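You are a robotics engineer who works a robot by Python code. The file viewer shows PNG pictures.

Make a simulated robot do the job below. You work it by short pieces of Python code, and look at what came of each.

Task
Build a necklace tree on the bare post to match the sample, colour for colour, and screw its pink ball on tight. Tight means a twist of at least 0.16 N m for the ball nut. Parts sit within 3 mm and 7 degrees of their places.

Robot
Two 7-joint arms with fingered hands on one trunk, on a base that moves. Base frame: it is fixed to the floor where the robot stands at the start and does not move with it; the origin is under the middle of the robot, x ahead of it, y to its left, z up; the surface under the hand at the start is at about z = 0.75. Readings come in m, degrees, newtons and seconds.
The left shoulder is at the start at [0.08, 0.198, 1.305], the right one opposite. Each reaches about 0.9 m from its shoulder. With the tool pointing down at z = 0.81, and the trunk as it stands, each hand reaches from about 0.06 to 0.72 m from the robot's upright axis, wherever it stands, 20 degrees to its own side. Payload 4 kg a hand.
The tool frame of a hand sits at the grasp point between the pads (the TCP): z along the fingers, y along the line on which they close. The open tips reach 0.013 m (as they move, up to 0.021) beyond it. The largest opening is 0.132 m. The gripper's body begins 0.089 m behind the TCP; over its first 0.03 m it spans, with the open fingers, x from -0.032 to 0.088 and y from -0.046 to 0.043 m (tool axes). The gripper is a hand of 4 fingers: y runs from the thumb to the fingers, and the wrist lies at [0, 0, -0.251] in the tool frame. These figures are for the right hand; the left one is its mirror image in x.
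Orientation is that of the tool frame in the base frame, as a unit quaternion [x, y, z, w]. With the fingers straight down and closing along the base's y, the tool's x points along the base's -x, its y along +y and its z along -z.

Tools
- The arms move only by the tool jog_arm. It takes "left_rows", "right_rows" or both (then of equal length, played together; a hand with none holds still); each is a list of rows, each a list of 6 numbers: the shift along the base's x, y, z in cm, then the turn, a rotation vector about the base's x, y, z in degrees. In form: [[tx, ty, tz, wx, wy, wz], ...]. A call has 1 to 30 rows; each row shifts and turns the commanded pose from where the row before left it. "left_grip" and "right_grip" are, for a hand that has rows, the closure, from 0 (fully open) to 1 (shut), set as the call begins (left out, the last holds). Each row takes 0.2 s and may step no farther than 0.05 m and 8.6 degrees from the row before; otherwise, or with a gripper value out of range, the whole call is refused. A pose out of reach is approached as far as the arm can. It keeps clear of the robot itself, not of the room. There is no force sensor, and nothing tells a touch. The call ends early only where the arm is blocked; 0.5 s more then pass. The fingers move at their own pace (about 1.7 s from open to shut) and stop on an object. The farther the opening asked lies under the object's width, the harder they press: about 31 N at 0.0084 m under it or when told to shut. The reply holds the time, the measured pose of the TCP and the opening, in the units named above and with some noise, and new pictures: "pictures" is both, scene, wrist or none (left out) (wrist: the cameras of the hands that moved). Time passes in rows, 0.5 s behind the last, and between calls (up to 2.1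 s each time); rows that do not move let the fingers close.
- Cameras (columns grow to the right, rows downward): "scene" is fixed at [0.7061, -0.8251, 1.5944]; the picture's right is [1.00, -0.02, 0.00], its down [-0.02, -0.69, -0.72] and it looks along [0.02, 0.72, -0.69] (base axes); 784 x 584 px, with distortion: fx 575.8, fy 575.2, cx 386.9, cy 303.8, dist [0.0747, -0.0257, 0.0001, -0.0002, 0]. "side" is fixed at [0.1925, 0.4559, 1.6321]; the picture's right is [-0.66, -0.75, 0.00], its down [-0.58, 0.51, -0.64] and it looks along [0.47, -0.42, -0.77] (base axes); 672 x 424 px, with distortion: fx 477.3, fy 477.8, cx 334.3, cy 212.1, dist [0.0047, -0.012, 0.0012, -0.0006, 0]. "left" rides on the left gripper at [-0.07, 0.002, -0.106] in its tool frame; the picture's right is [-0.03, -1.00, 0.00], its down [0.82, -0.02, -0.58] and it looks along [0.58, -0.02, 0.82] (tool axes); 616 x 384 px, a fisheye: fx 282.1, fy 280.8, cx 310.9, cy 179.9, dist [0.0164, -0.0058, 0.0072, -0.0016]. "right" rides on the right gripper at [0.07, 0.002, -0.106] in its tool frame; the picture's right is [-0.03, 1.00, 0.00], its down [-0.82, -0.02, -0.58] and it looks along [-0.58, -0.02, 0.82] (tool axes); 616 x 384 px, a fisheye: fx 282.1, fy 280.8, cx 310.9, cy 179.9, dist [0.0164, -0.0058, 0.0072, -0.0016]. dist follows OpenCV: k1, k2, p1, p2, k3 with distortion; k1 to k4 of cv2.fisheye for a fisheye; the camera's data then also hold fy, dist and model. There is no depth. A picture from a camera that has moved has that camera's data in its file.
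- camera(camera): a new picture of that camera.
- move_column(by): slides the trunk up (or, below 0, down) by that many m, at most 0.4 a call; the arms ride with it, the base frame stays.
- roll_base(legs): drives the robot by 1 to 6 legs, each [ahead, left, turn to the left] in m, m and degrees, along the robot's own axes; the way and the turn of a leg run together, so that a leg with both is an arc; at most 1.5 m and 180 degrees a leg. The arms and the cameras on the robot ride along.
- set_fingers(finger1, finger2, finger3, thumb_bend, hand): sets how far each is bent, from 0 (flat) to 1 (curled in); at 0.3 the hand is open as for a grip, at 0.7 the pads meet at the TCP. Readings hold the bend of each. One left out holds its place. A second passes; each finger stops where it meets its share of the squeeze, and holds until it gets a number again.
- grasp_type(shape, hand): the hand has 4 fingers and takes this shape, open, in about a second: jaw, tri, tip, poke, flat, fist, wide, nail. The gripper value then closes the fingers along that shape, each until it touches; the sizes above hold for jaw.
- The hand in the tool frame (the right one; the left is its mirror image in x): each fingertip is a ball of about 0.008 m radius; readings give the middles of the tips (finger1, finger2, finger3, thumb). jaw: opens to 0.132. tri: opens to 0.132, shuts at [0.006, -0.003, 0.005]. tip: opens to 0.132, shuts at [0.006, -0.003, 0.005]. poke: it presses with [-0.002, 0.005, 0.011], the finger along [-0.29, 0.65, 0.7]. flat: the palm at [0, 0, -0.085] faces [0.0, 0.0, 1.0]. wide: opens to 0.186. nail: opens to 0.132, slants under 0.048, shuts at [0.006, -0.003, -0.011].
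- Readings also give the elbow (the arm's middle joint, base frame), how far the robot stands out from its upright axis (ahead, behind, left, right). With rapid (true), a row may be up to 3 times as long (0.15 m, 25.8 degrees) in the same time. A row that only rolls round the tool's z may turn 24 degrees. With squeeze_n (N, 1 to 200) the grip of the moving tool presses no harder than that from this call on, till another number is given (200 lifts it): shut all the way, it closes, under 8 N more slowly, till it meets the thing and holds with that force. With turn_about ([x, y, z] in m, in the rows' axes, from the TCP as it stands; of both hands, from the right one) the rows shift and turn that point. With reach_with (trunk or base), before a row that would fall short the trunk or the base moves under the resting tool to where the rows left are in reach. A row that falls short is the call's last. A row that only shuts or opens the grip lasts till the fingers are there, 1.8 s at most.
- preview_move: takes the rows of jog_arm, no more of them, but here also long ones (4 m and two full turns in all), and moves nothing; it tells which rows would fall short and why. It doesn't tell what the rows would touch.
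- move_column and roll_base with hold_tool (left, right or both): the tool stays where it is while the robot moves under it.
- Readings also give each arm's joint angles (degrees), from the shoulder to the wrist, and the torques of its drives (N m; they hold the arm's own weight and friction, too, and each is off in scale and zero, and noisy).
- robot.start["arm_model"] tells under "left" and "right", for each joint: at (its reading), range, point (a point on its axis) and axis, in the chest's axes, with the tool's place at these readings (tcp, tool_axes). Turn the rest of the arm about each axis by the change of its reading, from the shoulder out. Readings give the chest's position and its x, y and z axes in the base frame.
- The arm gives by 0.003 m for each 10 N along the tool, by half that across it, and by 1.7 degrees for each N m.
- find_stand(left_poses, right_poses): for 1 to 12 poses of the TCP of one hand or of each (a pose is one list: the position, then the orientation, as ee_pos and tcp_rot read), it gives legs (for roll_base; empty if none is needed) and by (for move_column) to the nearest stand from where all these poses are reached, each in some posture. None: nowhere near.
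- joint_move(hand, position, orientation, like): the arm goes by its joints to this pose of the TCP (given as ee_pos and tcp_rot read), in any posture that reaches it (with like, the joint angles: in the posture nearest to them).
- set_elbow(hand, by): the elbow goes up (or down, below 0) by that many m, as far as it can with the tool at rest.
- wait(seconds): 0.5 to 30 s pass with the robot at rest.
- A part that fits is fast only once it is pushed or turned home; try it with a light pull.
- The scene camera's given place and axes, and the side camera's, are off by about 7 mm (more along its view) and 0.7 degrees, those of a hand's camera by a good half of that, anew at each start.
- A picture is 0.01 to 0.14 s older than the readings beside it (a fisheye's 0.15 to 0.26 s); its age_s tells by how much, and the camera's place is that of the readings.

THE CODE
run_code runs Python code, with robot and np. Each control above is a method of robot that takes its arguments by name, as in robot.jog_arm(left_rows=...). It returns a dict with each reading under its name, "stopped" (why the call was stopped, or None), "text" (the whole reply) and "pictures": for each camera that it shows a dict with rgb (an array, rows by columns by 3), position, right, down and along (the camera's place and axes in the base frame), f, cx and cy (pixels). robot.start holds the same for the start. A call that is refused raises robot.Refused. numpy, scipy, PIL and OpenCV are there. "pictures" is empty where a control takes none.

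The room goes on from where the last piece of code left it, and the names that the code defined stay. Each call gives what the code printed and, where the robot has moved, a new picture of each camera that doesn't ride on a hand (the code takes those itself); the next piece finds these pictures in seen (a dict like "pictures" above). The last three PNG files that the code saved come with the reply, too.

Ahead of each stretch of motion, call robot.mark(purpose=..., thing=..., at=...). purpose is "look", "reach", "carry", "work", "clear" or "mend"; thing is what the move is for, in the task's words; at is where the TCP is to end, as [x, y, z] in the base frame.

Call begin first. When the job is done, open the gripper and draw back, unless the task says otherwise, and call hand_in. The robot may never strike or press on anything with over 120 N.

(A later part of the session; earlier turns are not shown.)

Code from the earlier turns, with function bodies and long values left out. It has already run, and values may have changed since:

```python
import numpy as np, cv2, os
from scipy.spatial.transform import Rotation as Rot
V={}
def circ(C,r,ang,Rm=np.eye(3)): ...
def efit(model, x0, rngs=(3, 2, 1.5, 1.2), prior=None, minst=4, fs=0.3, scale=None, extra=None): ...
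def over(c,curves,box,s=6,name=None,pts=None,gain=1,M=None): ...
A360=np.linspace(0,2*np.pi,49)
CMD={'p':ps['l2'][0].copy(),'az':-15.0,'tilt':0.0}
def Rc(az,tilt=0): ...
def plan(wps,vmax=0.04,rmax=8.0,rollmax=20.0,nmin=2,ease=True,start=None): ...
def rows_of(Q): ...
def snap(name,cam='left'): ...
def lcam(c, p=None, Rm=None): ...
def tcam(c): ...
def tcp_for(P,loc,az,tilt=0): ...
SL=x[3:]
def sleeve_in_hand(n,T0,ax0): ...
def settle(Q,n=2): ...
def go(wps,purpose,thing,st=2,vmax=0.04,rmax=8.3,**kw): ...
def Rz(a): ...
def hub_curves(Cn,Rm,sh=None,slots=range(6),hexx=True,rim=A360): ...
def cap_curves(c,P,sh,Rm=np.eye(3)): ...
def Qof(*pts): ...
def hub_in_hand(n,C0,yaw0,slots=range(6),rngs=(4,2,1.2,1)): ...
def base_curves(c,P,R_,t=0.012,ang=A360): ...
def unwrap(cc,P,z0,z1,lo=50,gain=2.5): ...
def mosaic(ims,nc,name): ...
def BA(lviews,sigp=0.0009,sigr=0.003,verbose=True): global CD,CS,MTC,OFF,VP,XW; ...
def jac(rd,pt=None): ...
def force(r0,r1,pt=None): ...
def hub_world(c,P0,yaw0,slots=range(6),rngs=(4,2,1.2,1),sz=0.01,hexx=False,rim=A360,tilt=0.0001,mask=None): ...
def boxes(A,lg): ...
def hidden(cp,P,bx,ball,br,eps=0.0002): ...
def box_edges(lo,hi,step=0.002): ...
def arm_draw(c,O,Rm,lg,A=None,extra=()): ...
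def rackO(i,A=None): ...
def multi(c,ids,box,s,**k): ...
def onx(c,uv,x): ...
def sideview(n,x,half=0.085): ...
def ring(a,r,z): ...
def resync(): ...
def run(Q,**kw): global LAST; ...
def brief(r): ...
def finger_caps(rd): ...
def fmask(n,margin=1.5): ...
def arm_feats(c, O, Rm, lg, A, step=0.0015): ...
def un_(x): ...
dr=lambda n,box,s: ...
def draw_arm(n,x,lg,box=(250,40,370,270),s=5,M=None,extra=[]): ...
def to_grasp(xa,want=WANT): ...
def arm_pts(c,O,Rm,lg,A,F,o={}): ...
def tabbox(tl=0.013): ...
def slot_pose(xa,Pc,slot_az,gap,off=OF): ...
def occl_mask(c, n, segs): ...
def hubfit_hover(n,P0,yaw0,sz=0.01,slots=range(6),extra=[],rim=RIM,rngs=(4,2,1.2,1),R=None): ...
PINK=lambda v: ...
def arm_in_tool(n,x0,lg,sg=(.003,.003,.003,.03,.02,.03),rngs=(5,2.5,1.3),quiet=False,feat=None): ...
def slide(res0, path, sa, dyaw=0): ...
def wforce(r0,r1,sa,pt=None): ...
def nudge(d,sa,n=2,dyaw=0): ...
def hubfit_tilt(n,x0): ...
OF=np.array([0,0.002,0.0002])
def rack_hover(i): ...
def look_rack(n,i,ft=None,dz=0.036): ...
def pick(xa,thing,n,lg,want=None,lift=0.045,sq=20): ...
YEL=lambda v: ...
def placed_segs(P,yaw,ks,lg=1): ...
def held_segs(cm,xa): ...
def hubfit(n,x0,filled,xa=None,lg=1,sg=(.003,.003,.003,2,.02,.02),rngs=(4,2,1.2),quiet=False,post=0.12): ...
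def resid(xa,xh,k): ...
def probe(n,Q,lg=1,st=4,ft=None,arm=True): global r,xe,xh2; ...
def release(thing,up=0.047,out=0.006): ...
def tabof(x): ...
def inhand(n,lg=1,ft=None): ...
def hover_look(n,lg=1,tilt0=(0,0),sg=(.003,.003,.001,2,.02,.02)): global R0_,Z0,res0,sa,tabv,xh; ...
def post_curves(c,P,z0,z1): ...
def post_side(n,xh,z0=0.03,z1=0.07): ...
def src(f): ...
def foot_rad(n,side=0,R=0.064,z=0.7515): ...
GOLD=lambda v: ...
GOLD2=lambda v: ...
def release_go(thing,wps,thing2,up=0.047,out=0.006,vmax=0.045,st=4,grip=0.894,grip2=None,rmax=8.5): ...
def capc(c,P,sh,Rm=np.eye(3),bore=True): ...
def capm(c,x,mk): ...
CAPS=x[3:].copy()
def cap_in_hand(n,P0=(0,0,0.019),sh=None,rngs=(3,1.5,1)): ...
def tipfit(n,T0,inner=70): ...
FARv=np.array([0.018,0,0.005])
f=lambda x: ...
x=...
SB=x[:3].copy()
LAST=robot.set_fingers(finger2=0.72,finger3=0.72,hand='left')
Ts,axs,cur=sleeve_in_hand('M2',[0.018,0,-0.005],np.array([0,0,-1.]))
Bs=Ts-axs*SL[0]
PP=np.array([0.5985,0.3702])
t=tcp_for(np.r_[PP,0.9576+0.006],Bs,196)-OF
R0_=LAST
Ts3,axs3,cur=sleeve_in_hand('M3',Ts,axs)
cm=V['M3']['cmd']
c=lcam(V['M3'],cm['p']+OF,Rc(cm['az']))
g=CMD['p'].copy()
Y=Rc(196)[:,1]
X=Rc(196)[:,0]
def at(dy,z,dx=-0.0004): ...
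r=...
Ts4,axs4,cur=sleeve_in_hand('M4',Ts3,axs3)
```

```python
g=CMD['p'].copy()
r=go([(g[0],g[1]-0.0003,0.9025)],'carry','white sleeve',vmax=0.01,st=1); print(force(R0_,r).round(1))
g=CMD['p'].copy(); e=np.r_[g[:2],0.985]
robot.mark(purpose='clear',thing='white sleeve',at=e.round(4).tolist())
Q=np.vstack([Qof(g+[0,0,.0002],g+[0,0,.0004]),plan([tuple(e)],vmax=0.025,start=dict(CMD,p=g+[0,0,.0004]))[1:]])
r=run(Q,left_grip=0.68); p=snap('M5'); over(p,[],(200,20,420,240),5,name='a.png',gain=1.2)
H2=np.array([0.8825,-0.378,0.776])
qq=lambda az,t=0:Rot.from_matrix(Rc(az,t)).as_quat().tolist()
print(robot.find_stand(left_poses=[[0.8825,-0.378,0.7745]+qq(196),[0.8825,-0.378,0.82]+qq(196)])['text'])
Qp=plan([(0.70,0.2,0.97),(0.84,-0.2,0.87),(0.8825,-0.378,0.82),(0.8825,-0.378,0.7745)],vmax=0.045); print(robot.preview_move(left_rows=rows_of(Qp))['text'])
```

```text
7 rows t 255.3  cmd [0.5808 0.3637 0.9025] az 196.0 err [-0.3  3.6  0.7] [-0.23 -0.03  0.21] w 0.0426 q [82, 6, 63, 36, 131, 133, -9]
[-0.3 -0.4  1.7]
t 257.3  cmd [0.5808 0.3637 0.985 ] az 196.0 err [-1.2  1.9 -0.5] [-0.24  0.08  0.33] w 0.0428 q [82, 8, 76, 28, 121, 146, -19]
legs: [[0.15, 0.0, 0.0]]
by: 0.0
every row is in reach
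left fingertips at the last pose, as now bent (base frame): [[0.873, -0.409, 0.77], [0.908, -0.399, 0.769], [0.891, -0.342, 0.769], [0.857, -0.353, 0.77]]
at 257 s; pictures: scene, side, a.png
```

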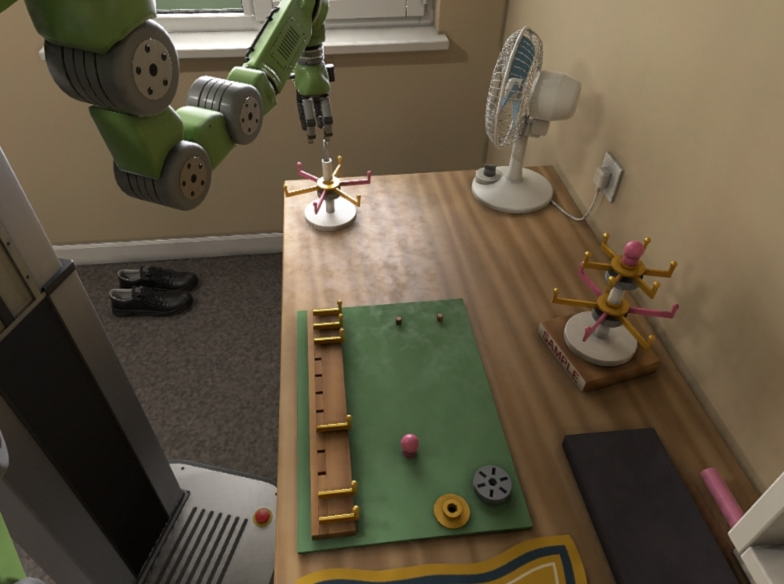

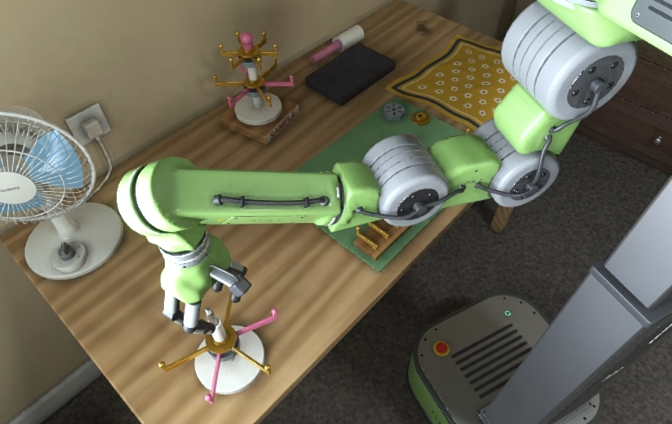

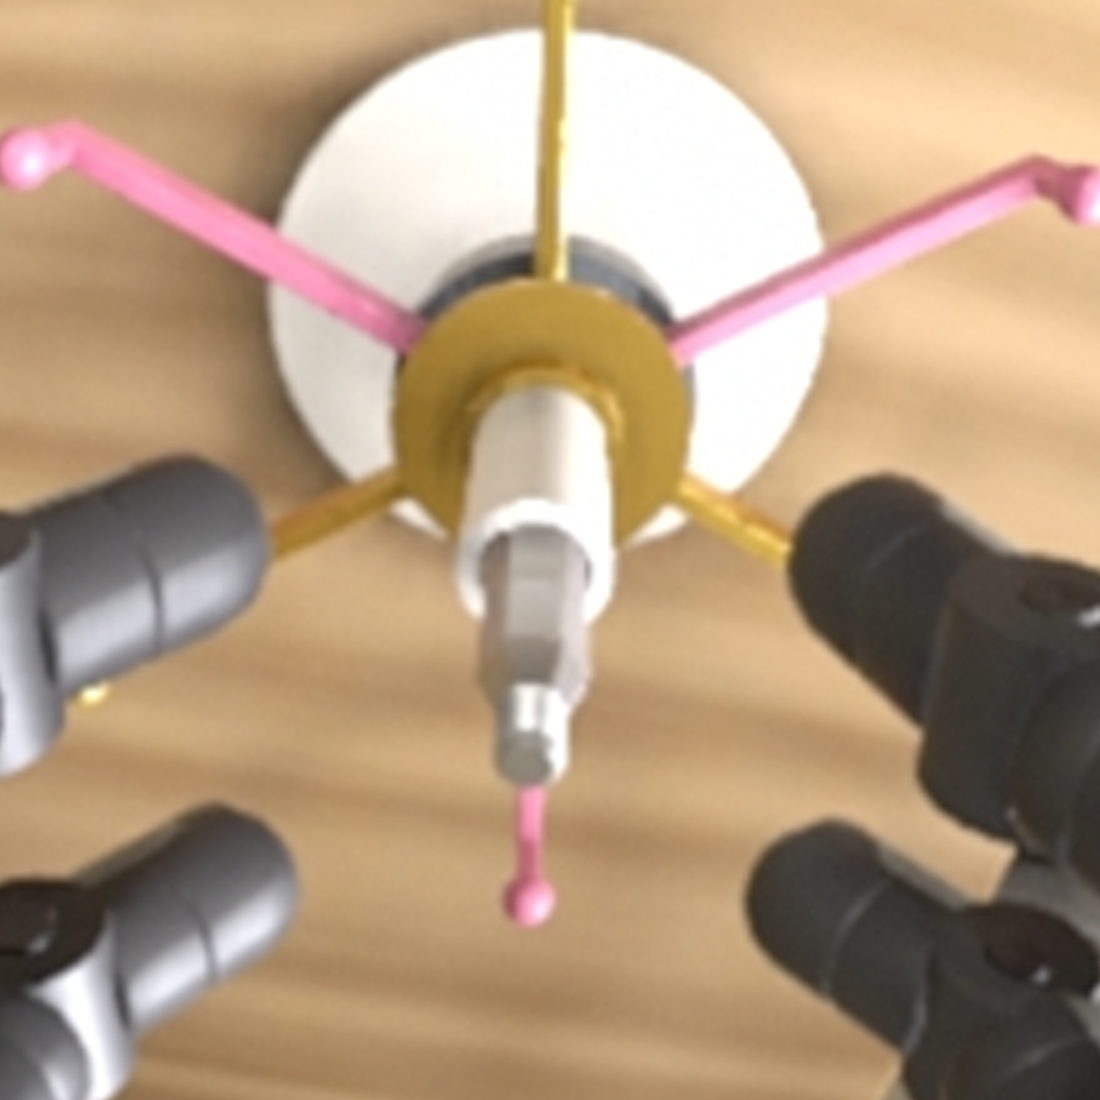

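```python
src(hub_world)
r=go([(0.665,0.26,0.98),(0.81,-0.1,0.9),(0.875,-0.345,0.835),(0.8825,-0.380,0.812)],'reach','grey hub',vmax=0.045,st=4,left_grip=0.45)
print(r['chest position'] if 'chest position' in r else r.keys())
p=snap('N1'); cm=V['N1']['cmd']; c=lcam(V['N1'],cm['p']+OF,Rc(cm['az'])); mk=fmask('N1')
f=lambda x:hub_curves(x[:3],Rz(x[3])); x0=np.r_[H2,15.5]
x,info=efit(lambda x:[(c,k,{'mask':mk}) for k in f(x)],x0,rngs=(5,3,2,1.2),prior=(x0,np.array([.004,.004,.002,5])),scale=[1e-3]*3+[1]); print(x,info['mad'],info['n'])
over(c,f(x),(240,80,380,210),8,name='a.png',gain=1.4);
```

```text
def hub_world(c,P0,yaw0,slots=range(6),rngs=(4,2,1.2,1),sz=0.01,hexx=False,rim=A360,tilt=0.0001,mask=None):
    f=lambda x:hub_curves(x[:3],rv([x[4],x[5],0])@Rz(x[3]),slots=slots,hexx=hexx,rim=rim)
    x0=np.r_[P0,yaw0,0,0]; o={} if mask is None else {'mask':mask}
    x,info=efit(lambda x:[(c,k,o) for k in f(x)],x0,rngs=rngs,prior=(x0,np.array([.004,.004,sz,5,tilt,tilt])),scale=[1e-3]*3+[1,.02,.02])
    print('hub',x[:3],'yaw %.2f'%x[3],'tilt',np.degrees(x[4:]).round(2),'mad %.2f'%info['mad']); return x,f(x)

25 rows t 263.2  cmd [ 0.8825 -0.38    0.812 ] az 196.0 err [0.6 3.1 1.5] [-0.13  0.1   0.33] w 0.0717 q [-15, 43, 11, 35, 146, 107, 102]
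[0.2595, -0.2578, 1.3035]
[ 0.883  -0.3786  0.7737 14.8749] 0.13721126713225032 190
at 263 s; pictures: scene, side, a.png
```

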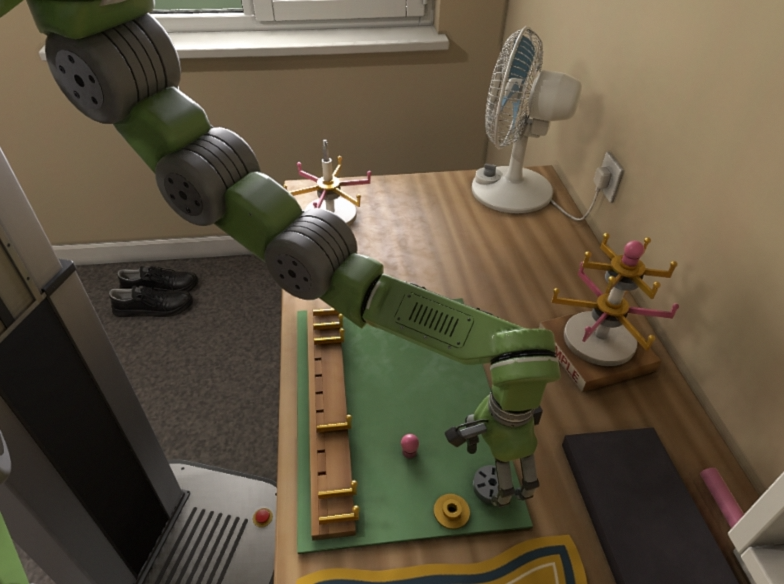

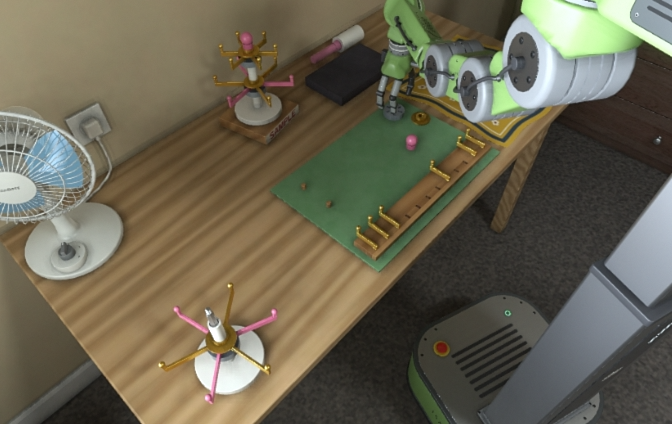

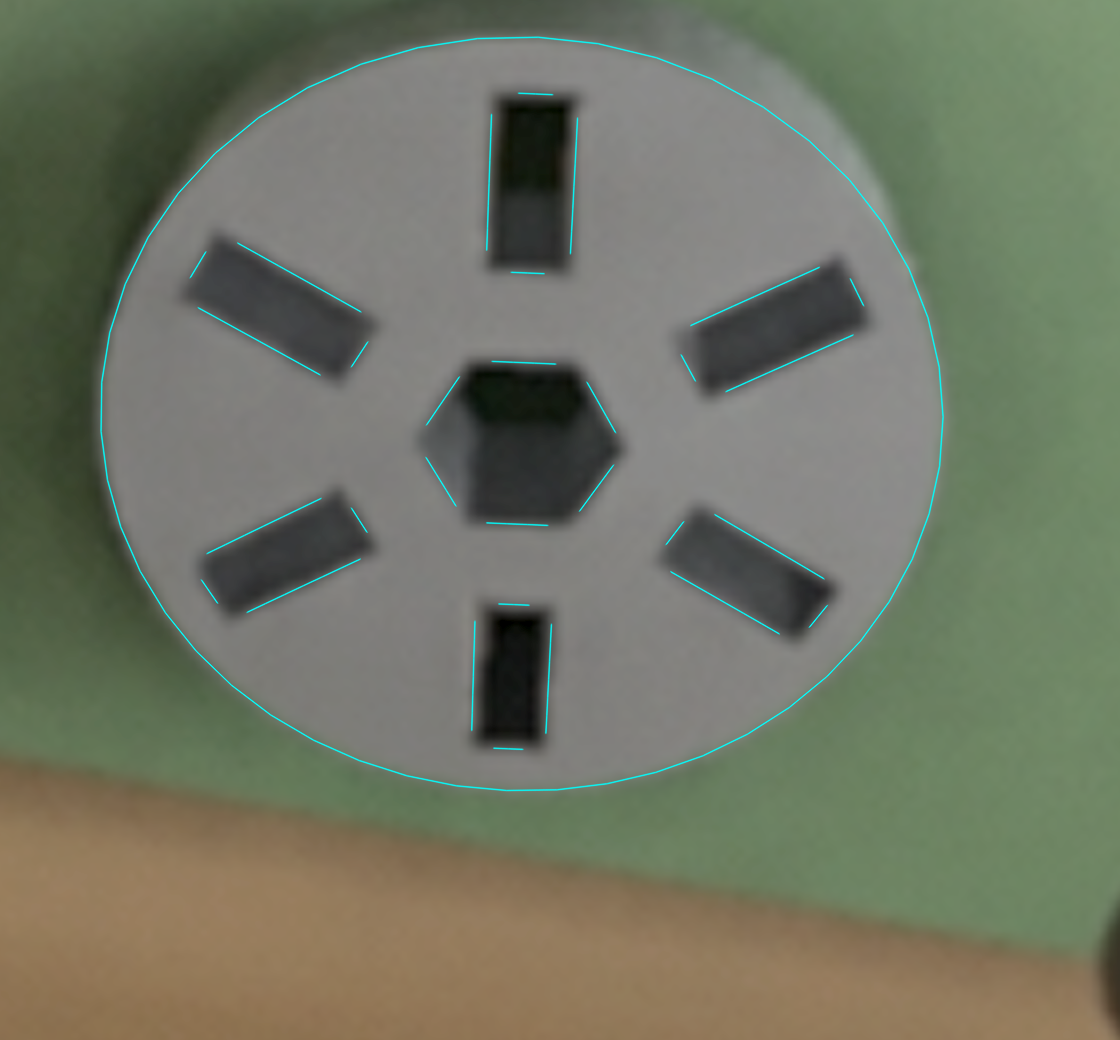

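```python
R0_=LAST; g=np.r_[x[:2],0.7740]-OF
r=go([(g[0],g[1],g[2]+0.02),tuple(g)],'reach','grey hub',vmax=0.012,st=2); print(force(R0_,r).round(1),r['chest position'])
p=snap('N2'); xhh,Rt,cur=hub_in_hand('N2',[0,0,0],-1)
over(tcam(V['N2']),cur,(210,110,410,260),6,name='a.png',gain=1.4);
```

```text
8 rows t 264.9  cmd [ 0.883  -0.3806  0.7738] az 196.0 err [-0.2  2.9  0.9] [-0.13  0.1   0.33] w 0.0717 q [-15, 50, 1, 28, 152, 95, 108]
[-0.2  0.3 -0.4] [0.2594, -0.2578, 1.3035]
hub in hand [ 0.59 -0.06 -0.15] yaw -1.12 tilt [0.06 0.02] world yaw 14.88 mad 0.12
at 265 s; pictures: scene, side, a.png
```

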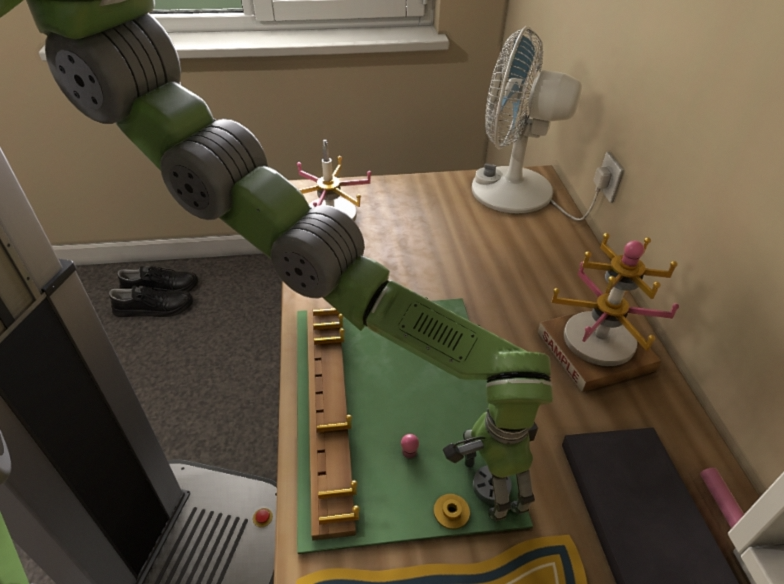

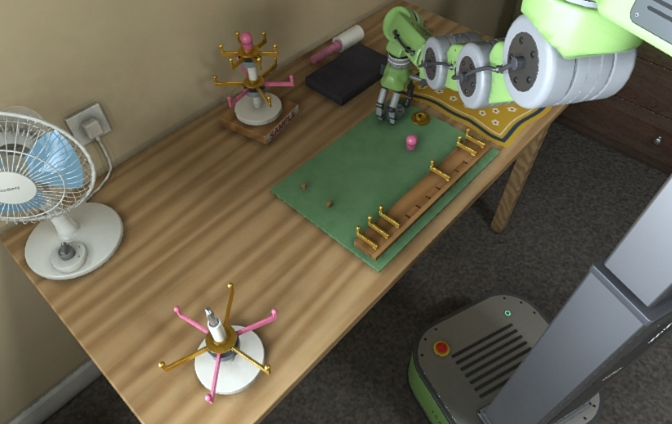

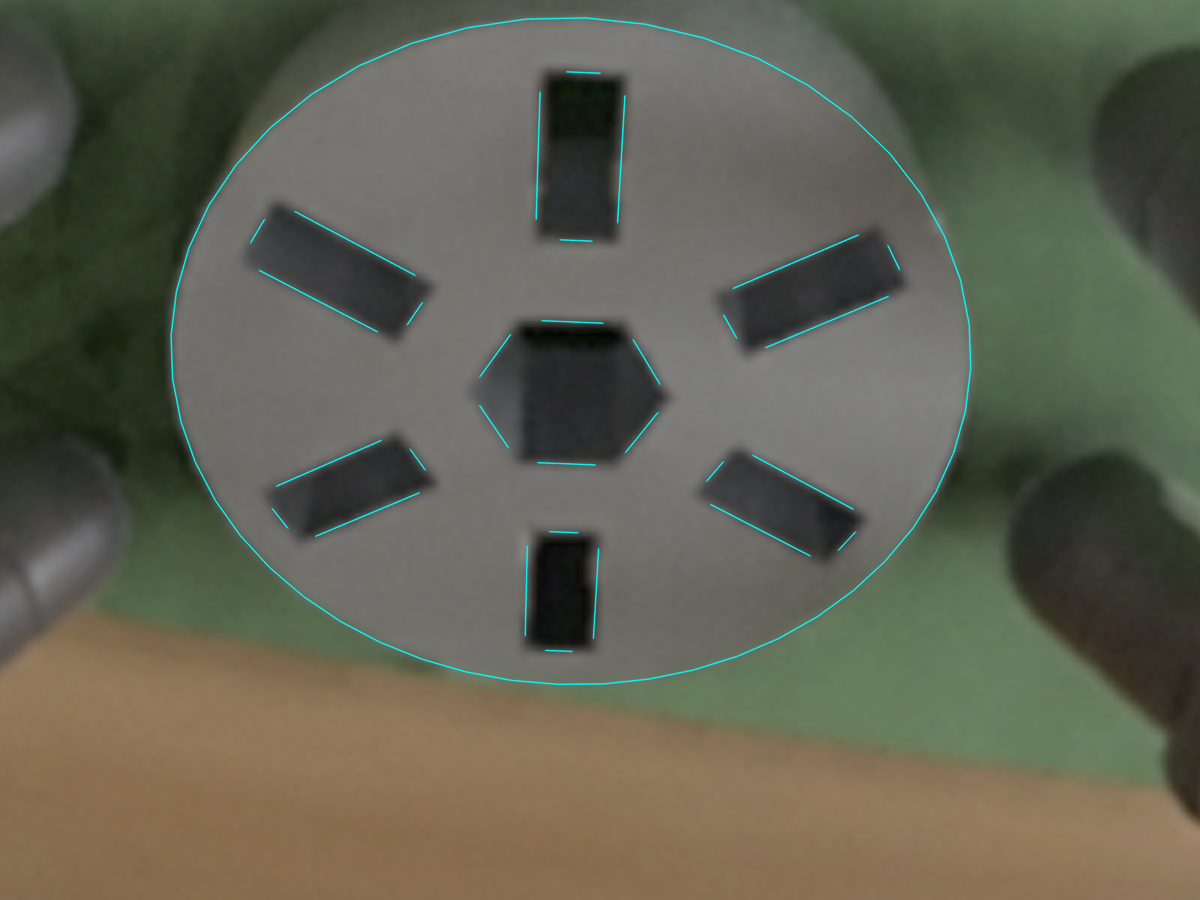

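```python
g=CMD['p'].copy(); r=run(Qof(g,g),left_grip=1.0,squeeze_n=24)
r=go([(g[0],g[1],g[2]+0.015),(g[0]-0.008,g[1]+0.012,g[2]+0.045)],'carry','grey hub',vmax=0.014,st=2); print(r['left_fingertips'])
p=snap('N3'); xhh,Rt,cur=hub_in_hand('N3',xhh[:3],xhh[3])
over(tcam(V['N3']),cur,(210,110,410,260),6,name='a.png',gain=1.4);
```

```text
t 267.5  cmd [ 0.883  -0.3806  0.7738] az 196.0 err [-0.4  1.9  0.5] [-0.11 -0.02  0.33] w 0.0424 q [-15, 49, 2, 29, 151, 96, 108]
8 rows t 270.3  cmd [ 0.875  -0.3686  0.8188] az 196.0 err [-1.1  2.6  1.5] [-0.13  0.1   0.33] w 0.0416 q [-15, 37, 16, 40, 143, 113, 99]
[[-0.0181, 0.0278, 0.0049], [0.0182, 0.0291, 0.0035], [0.0178, -0.0284, 0.0049], [-0.0189, -0.0272, 0.004]]
hub in hand [ 0.55  0.26 -1.4 ] yaw -1.08 tilt [ 0.4  -0.09] world yaw 14.92 mad 0.14
at 270 s; pictures: scene, side, a.png
```

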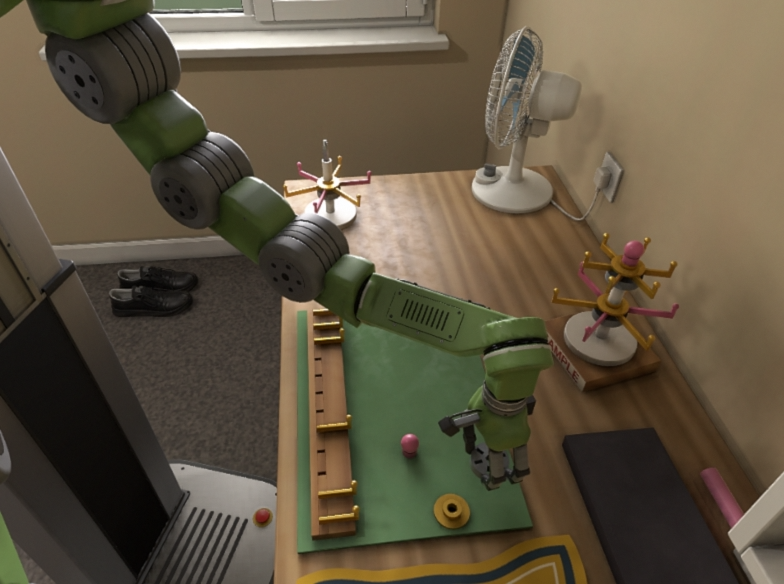

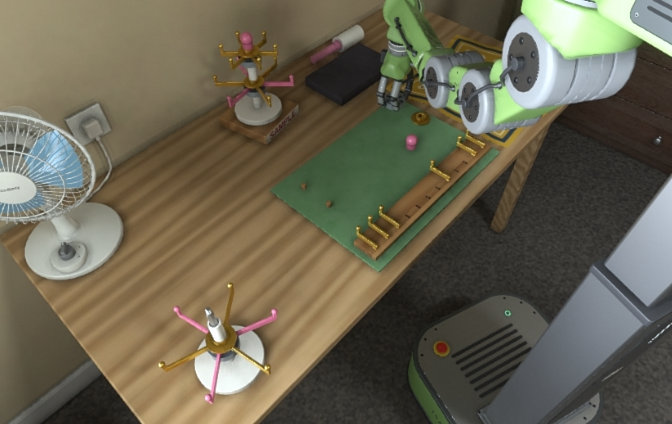

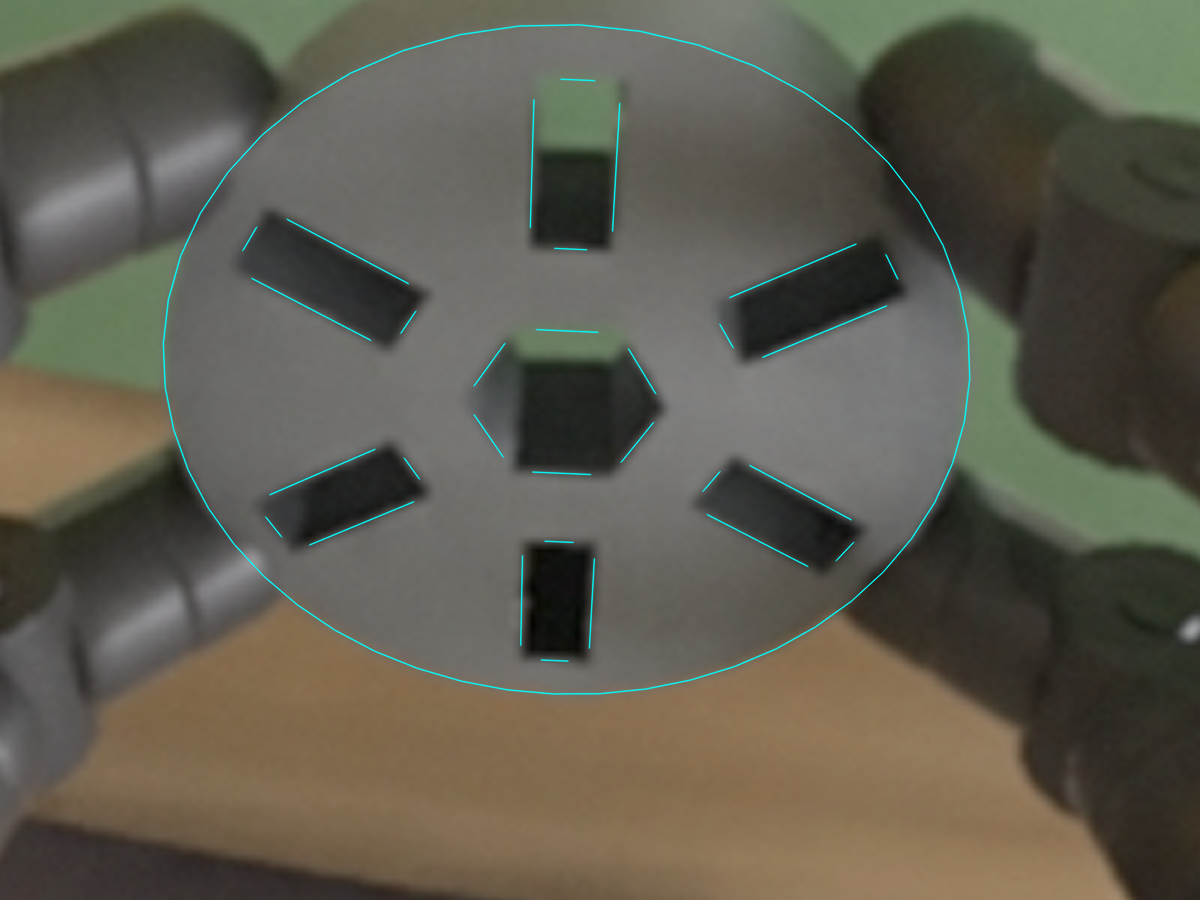

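```python
PP=np.array([0.5984,0.3704]); AZ=196.6
t=tcp_for(np.r_[PP,0.9576+0.006+0.018],xhh[:3],AZ)-OF; print(t)
r=go([(0.82,-0.15,0.89),(0.69,0.19,0.98),(t[0]+0.016,t[1]-0.035,t[2]+0.017,AZ),(t[0],t[1],t[2]+0.010,AZ),(*t,AZ)],'carry','grey hub',vmax=0.045,st=4)
R0_=LAST; p=snap('N4'); xh4,Rt,cur=hub_in_hand('N4',xhh[:3],xhh[3])
def cap1_off(n,z=0.8457,draw=True):
    cm=V[n]['cmd']; cw=lcam(V[n],cm['p']+OF,Rc(cm['az'])); d=cw['position'][:2]-PP; a=np.arctan2(d[1],d[0])
    A=[a+np.radians(np.linspace(lo,hi,10)) for lo,hi in ((10,50),(-50,-10),(70,100),(-100,-70))]
    f=lambda x:[circ([x[0],x[1],z+CAPS[1]],CAPS[0],k) for k in A]
    x,info=efit(lambda x:[(cw,k,{}) for k in f(x)],PP,rngs=(3,1.5,1),scale=[1e-3]*2,prior=(PP,np.array([.003,.003]))); print('cap1 at',(x*1e3).round(2),info['n'],round(info['mad'],2))
    return x,cw,f(x),info
x,cw,cur,info=cap1_off('N4')
over(cw,cur+[circ([*PP,0.8494],CAPS[0],A360)],(230,40,390,240),6,name='a.png',gain=1.2,M=info['M']);
```

```text
[0.5978 0.3685 0.98  ]
25 rows t 276.6  cmd [0.5978 0.3685 0.98  ] az 196.6 err [-1.6  3.1  0.9] [-0.34 -0.05  0.08] w 0.0416 q [80, 12, 72, 26, 123, 144, -15]
hub in hand [ 1.06  0.07 -1.52] yaw -1.67 tilt [ 0.17 -0.34] world yaw 14.93 mad 0.10
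cap1 at [598.91 370.41] 34 0.34
at 277 s; pictures: scene, side, a.png
```

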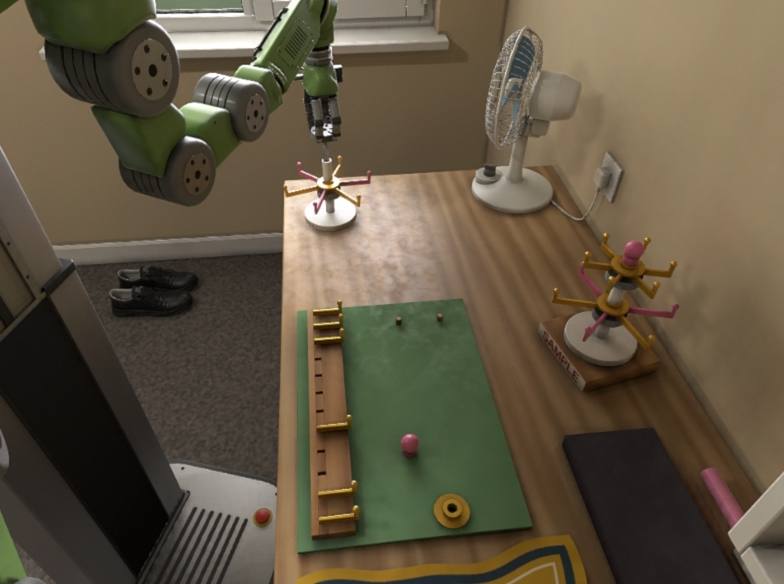

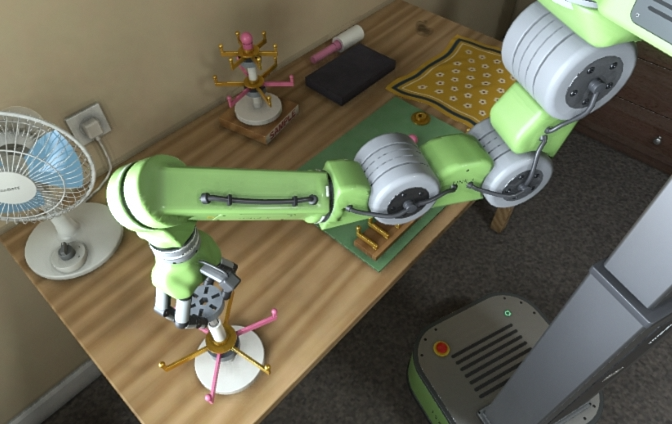

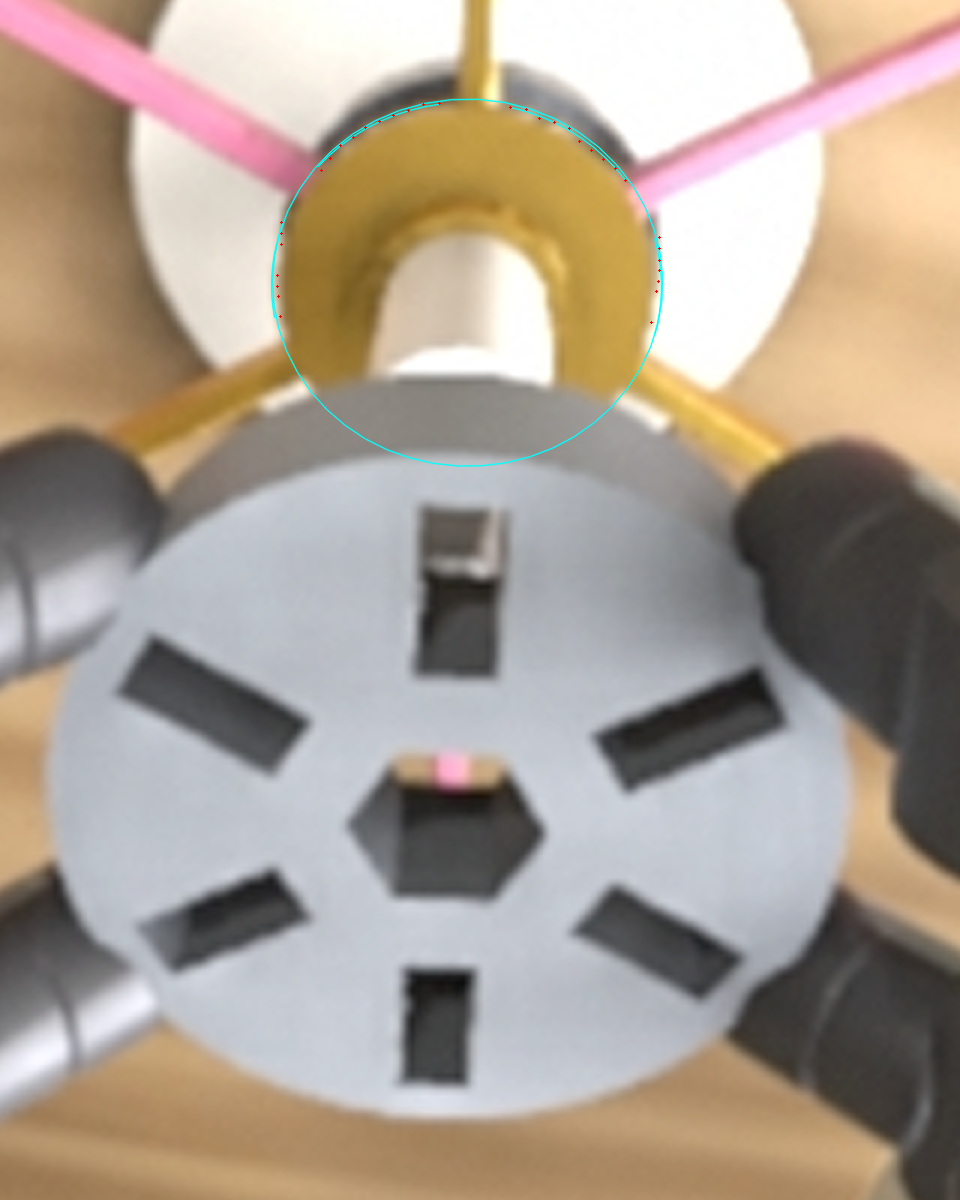

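```python
g=CMD['p'].copy()
r=go([(g[0],g[1]-0.0002,0.9558,197.2)],'carry','grey hub',vmax=0.007,st=3); print(force(R0_,r).round(1))
p=snap('N5'); xh5,Rt,cur=hub_in_hand('N5',xh4[:3],xh4[3])
c=tcam(V['N5']); zt=CMD['p'][2]+OF[2]-0.9576
over(c,cur+[circ([xh5[0],xh5[1],zt],0.004,A360)],(265,140,355,225),12,name='a.png',gain=1.2);
```

```text
9 rows t 278.9  cmd [0.5978 0.3683 0.9558] az 197.2 err [-0.4  4.1  0.8] [-0.24  0.08 -0.06] w 0.0416 q [80, 11, 68, 30, 126, 141, -12]
[-0.4 -0.3  0.2]
hub in hand [ 1.08  0.11 -1.58] yaw -1.79 tilt [ 0.17 -0.35] world yaw 15.41 mad 0.13
at 279 s; pictures: scene, side, a.png
```

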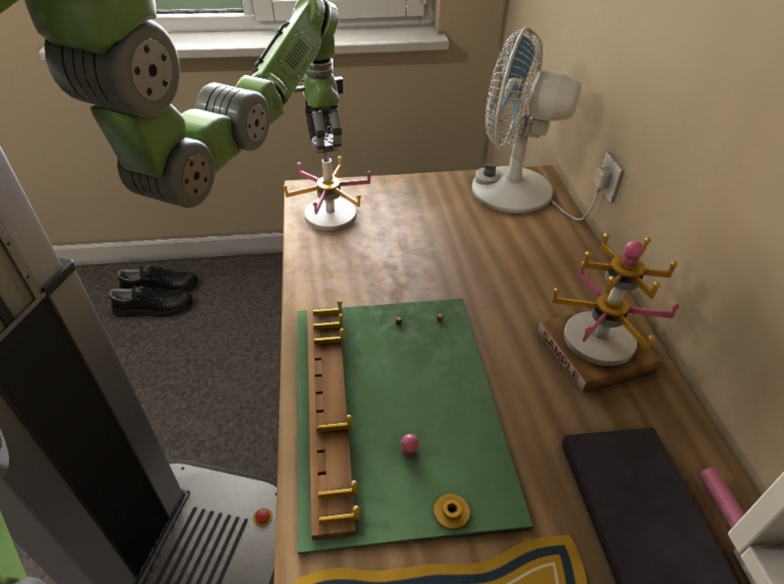

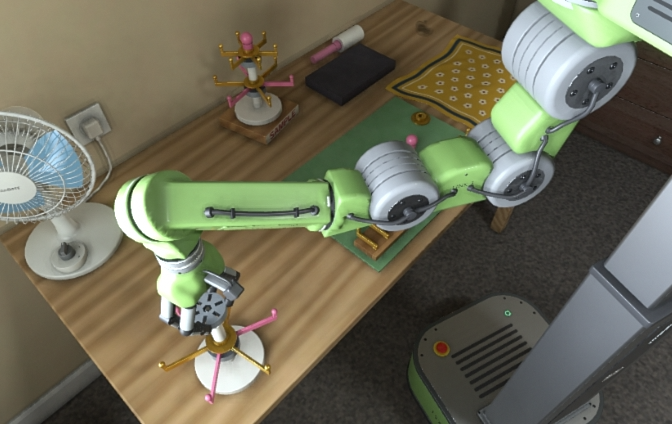

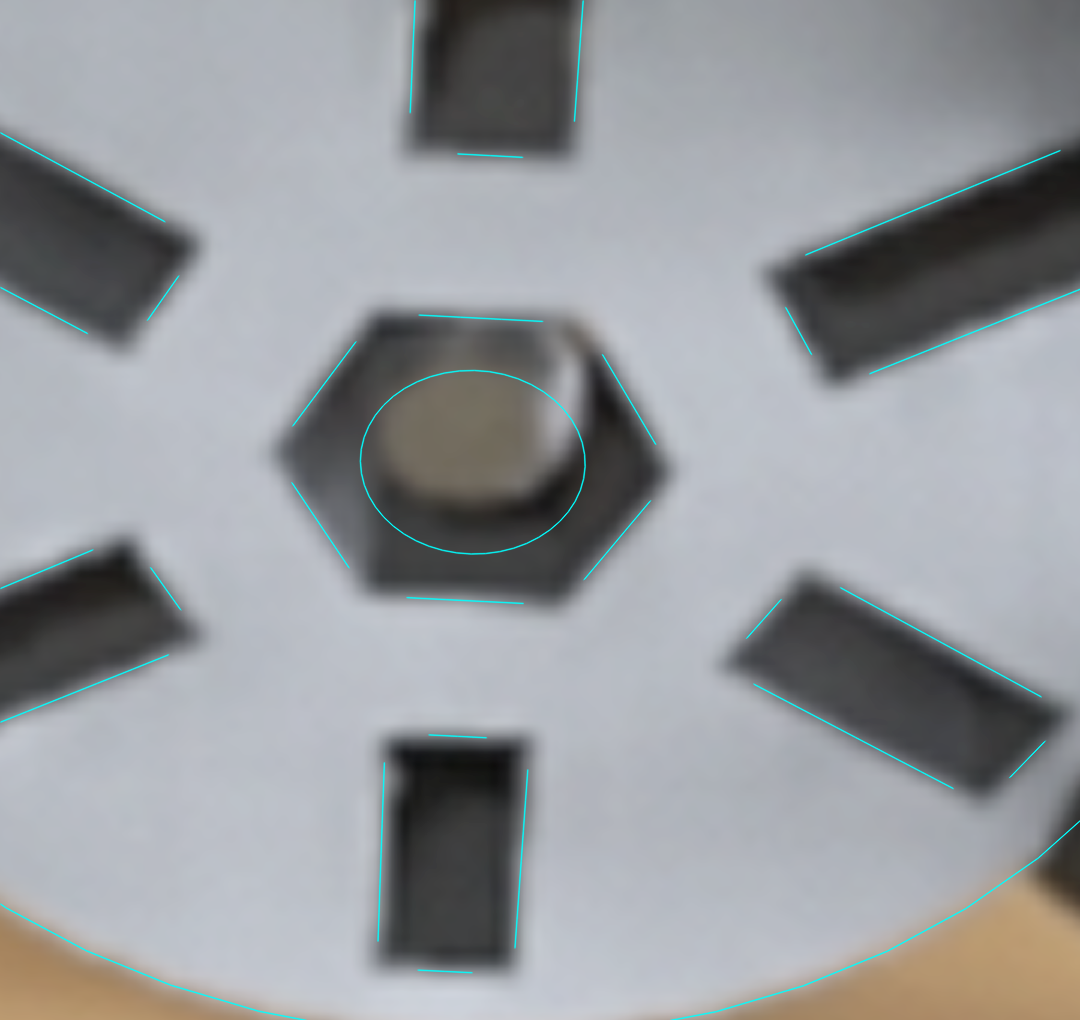

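```python
g=CMD['p']+Rc(197)@[-0.0002,0,0]
r=go([(g[0],g[1],0.9485),(g[0],g[1],0.9425)],'carry','grey hub',vmax=0.004,st=2); print(force(R0_,r).round(1))
p=snap('N6'); xh6,Rt,cur=hub_in_hand('N6',xh5[:3],xh5[3])
over(tcam(V['N6']),cur,(225,110,395,260),7,name='a.png',gain=1.2);
```

```text
8 rows t 281.0  cmd [0.5976 0.3682 0.9425] az 197.2 err [-0.5  2.1  0.6] [-0.24  0.08 -0.06] w 0.0417 q [80, 10, 66, 31, 127, 139, -11]
[ 0.1  0.3 -0.6]
hub in hand [ 1.14  0.01 -1.51] yaw -1.77 tilt [ 0.04 -0.19] world yaw 15.43 mad 0.11
at 281 s; pictures: scene, side, a.png
```

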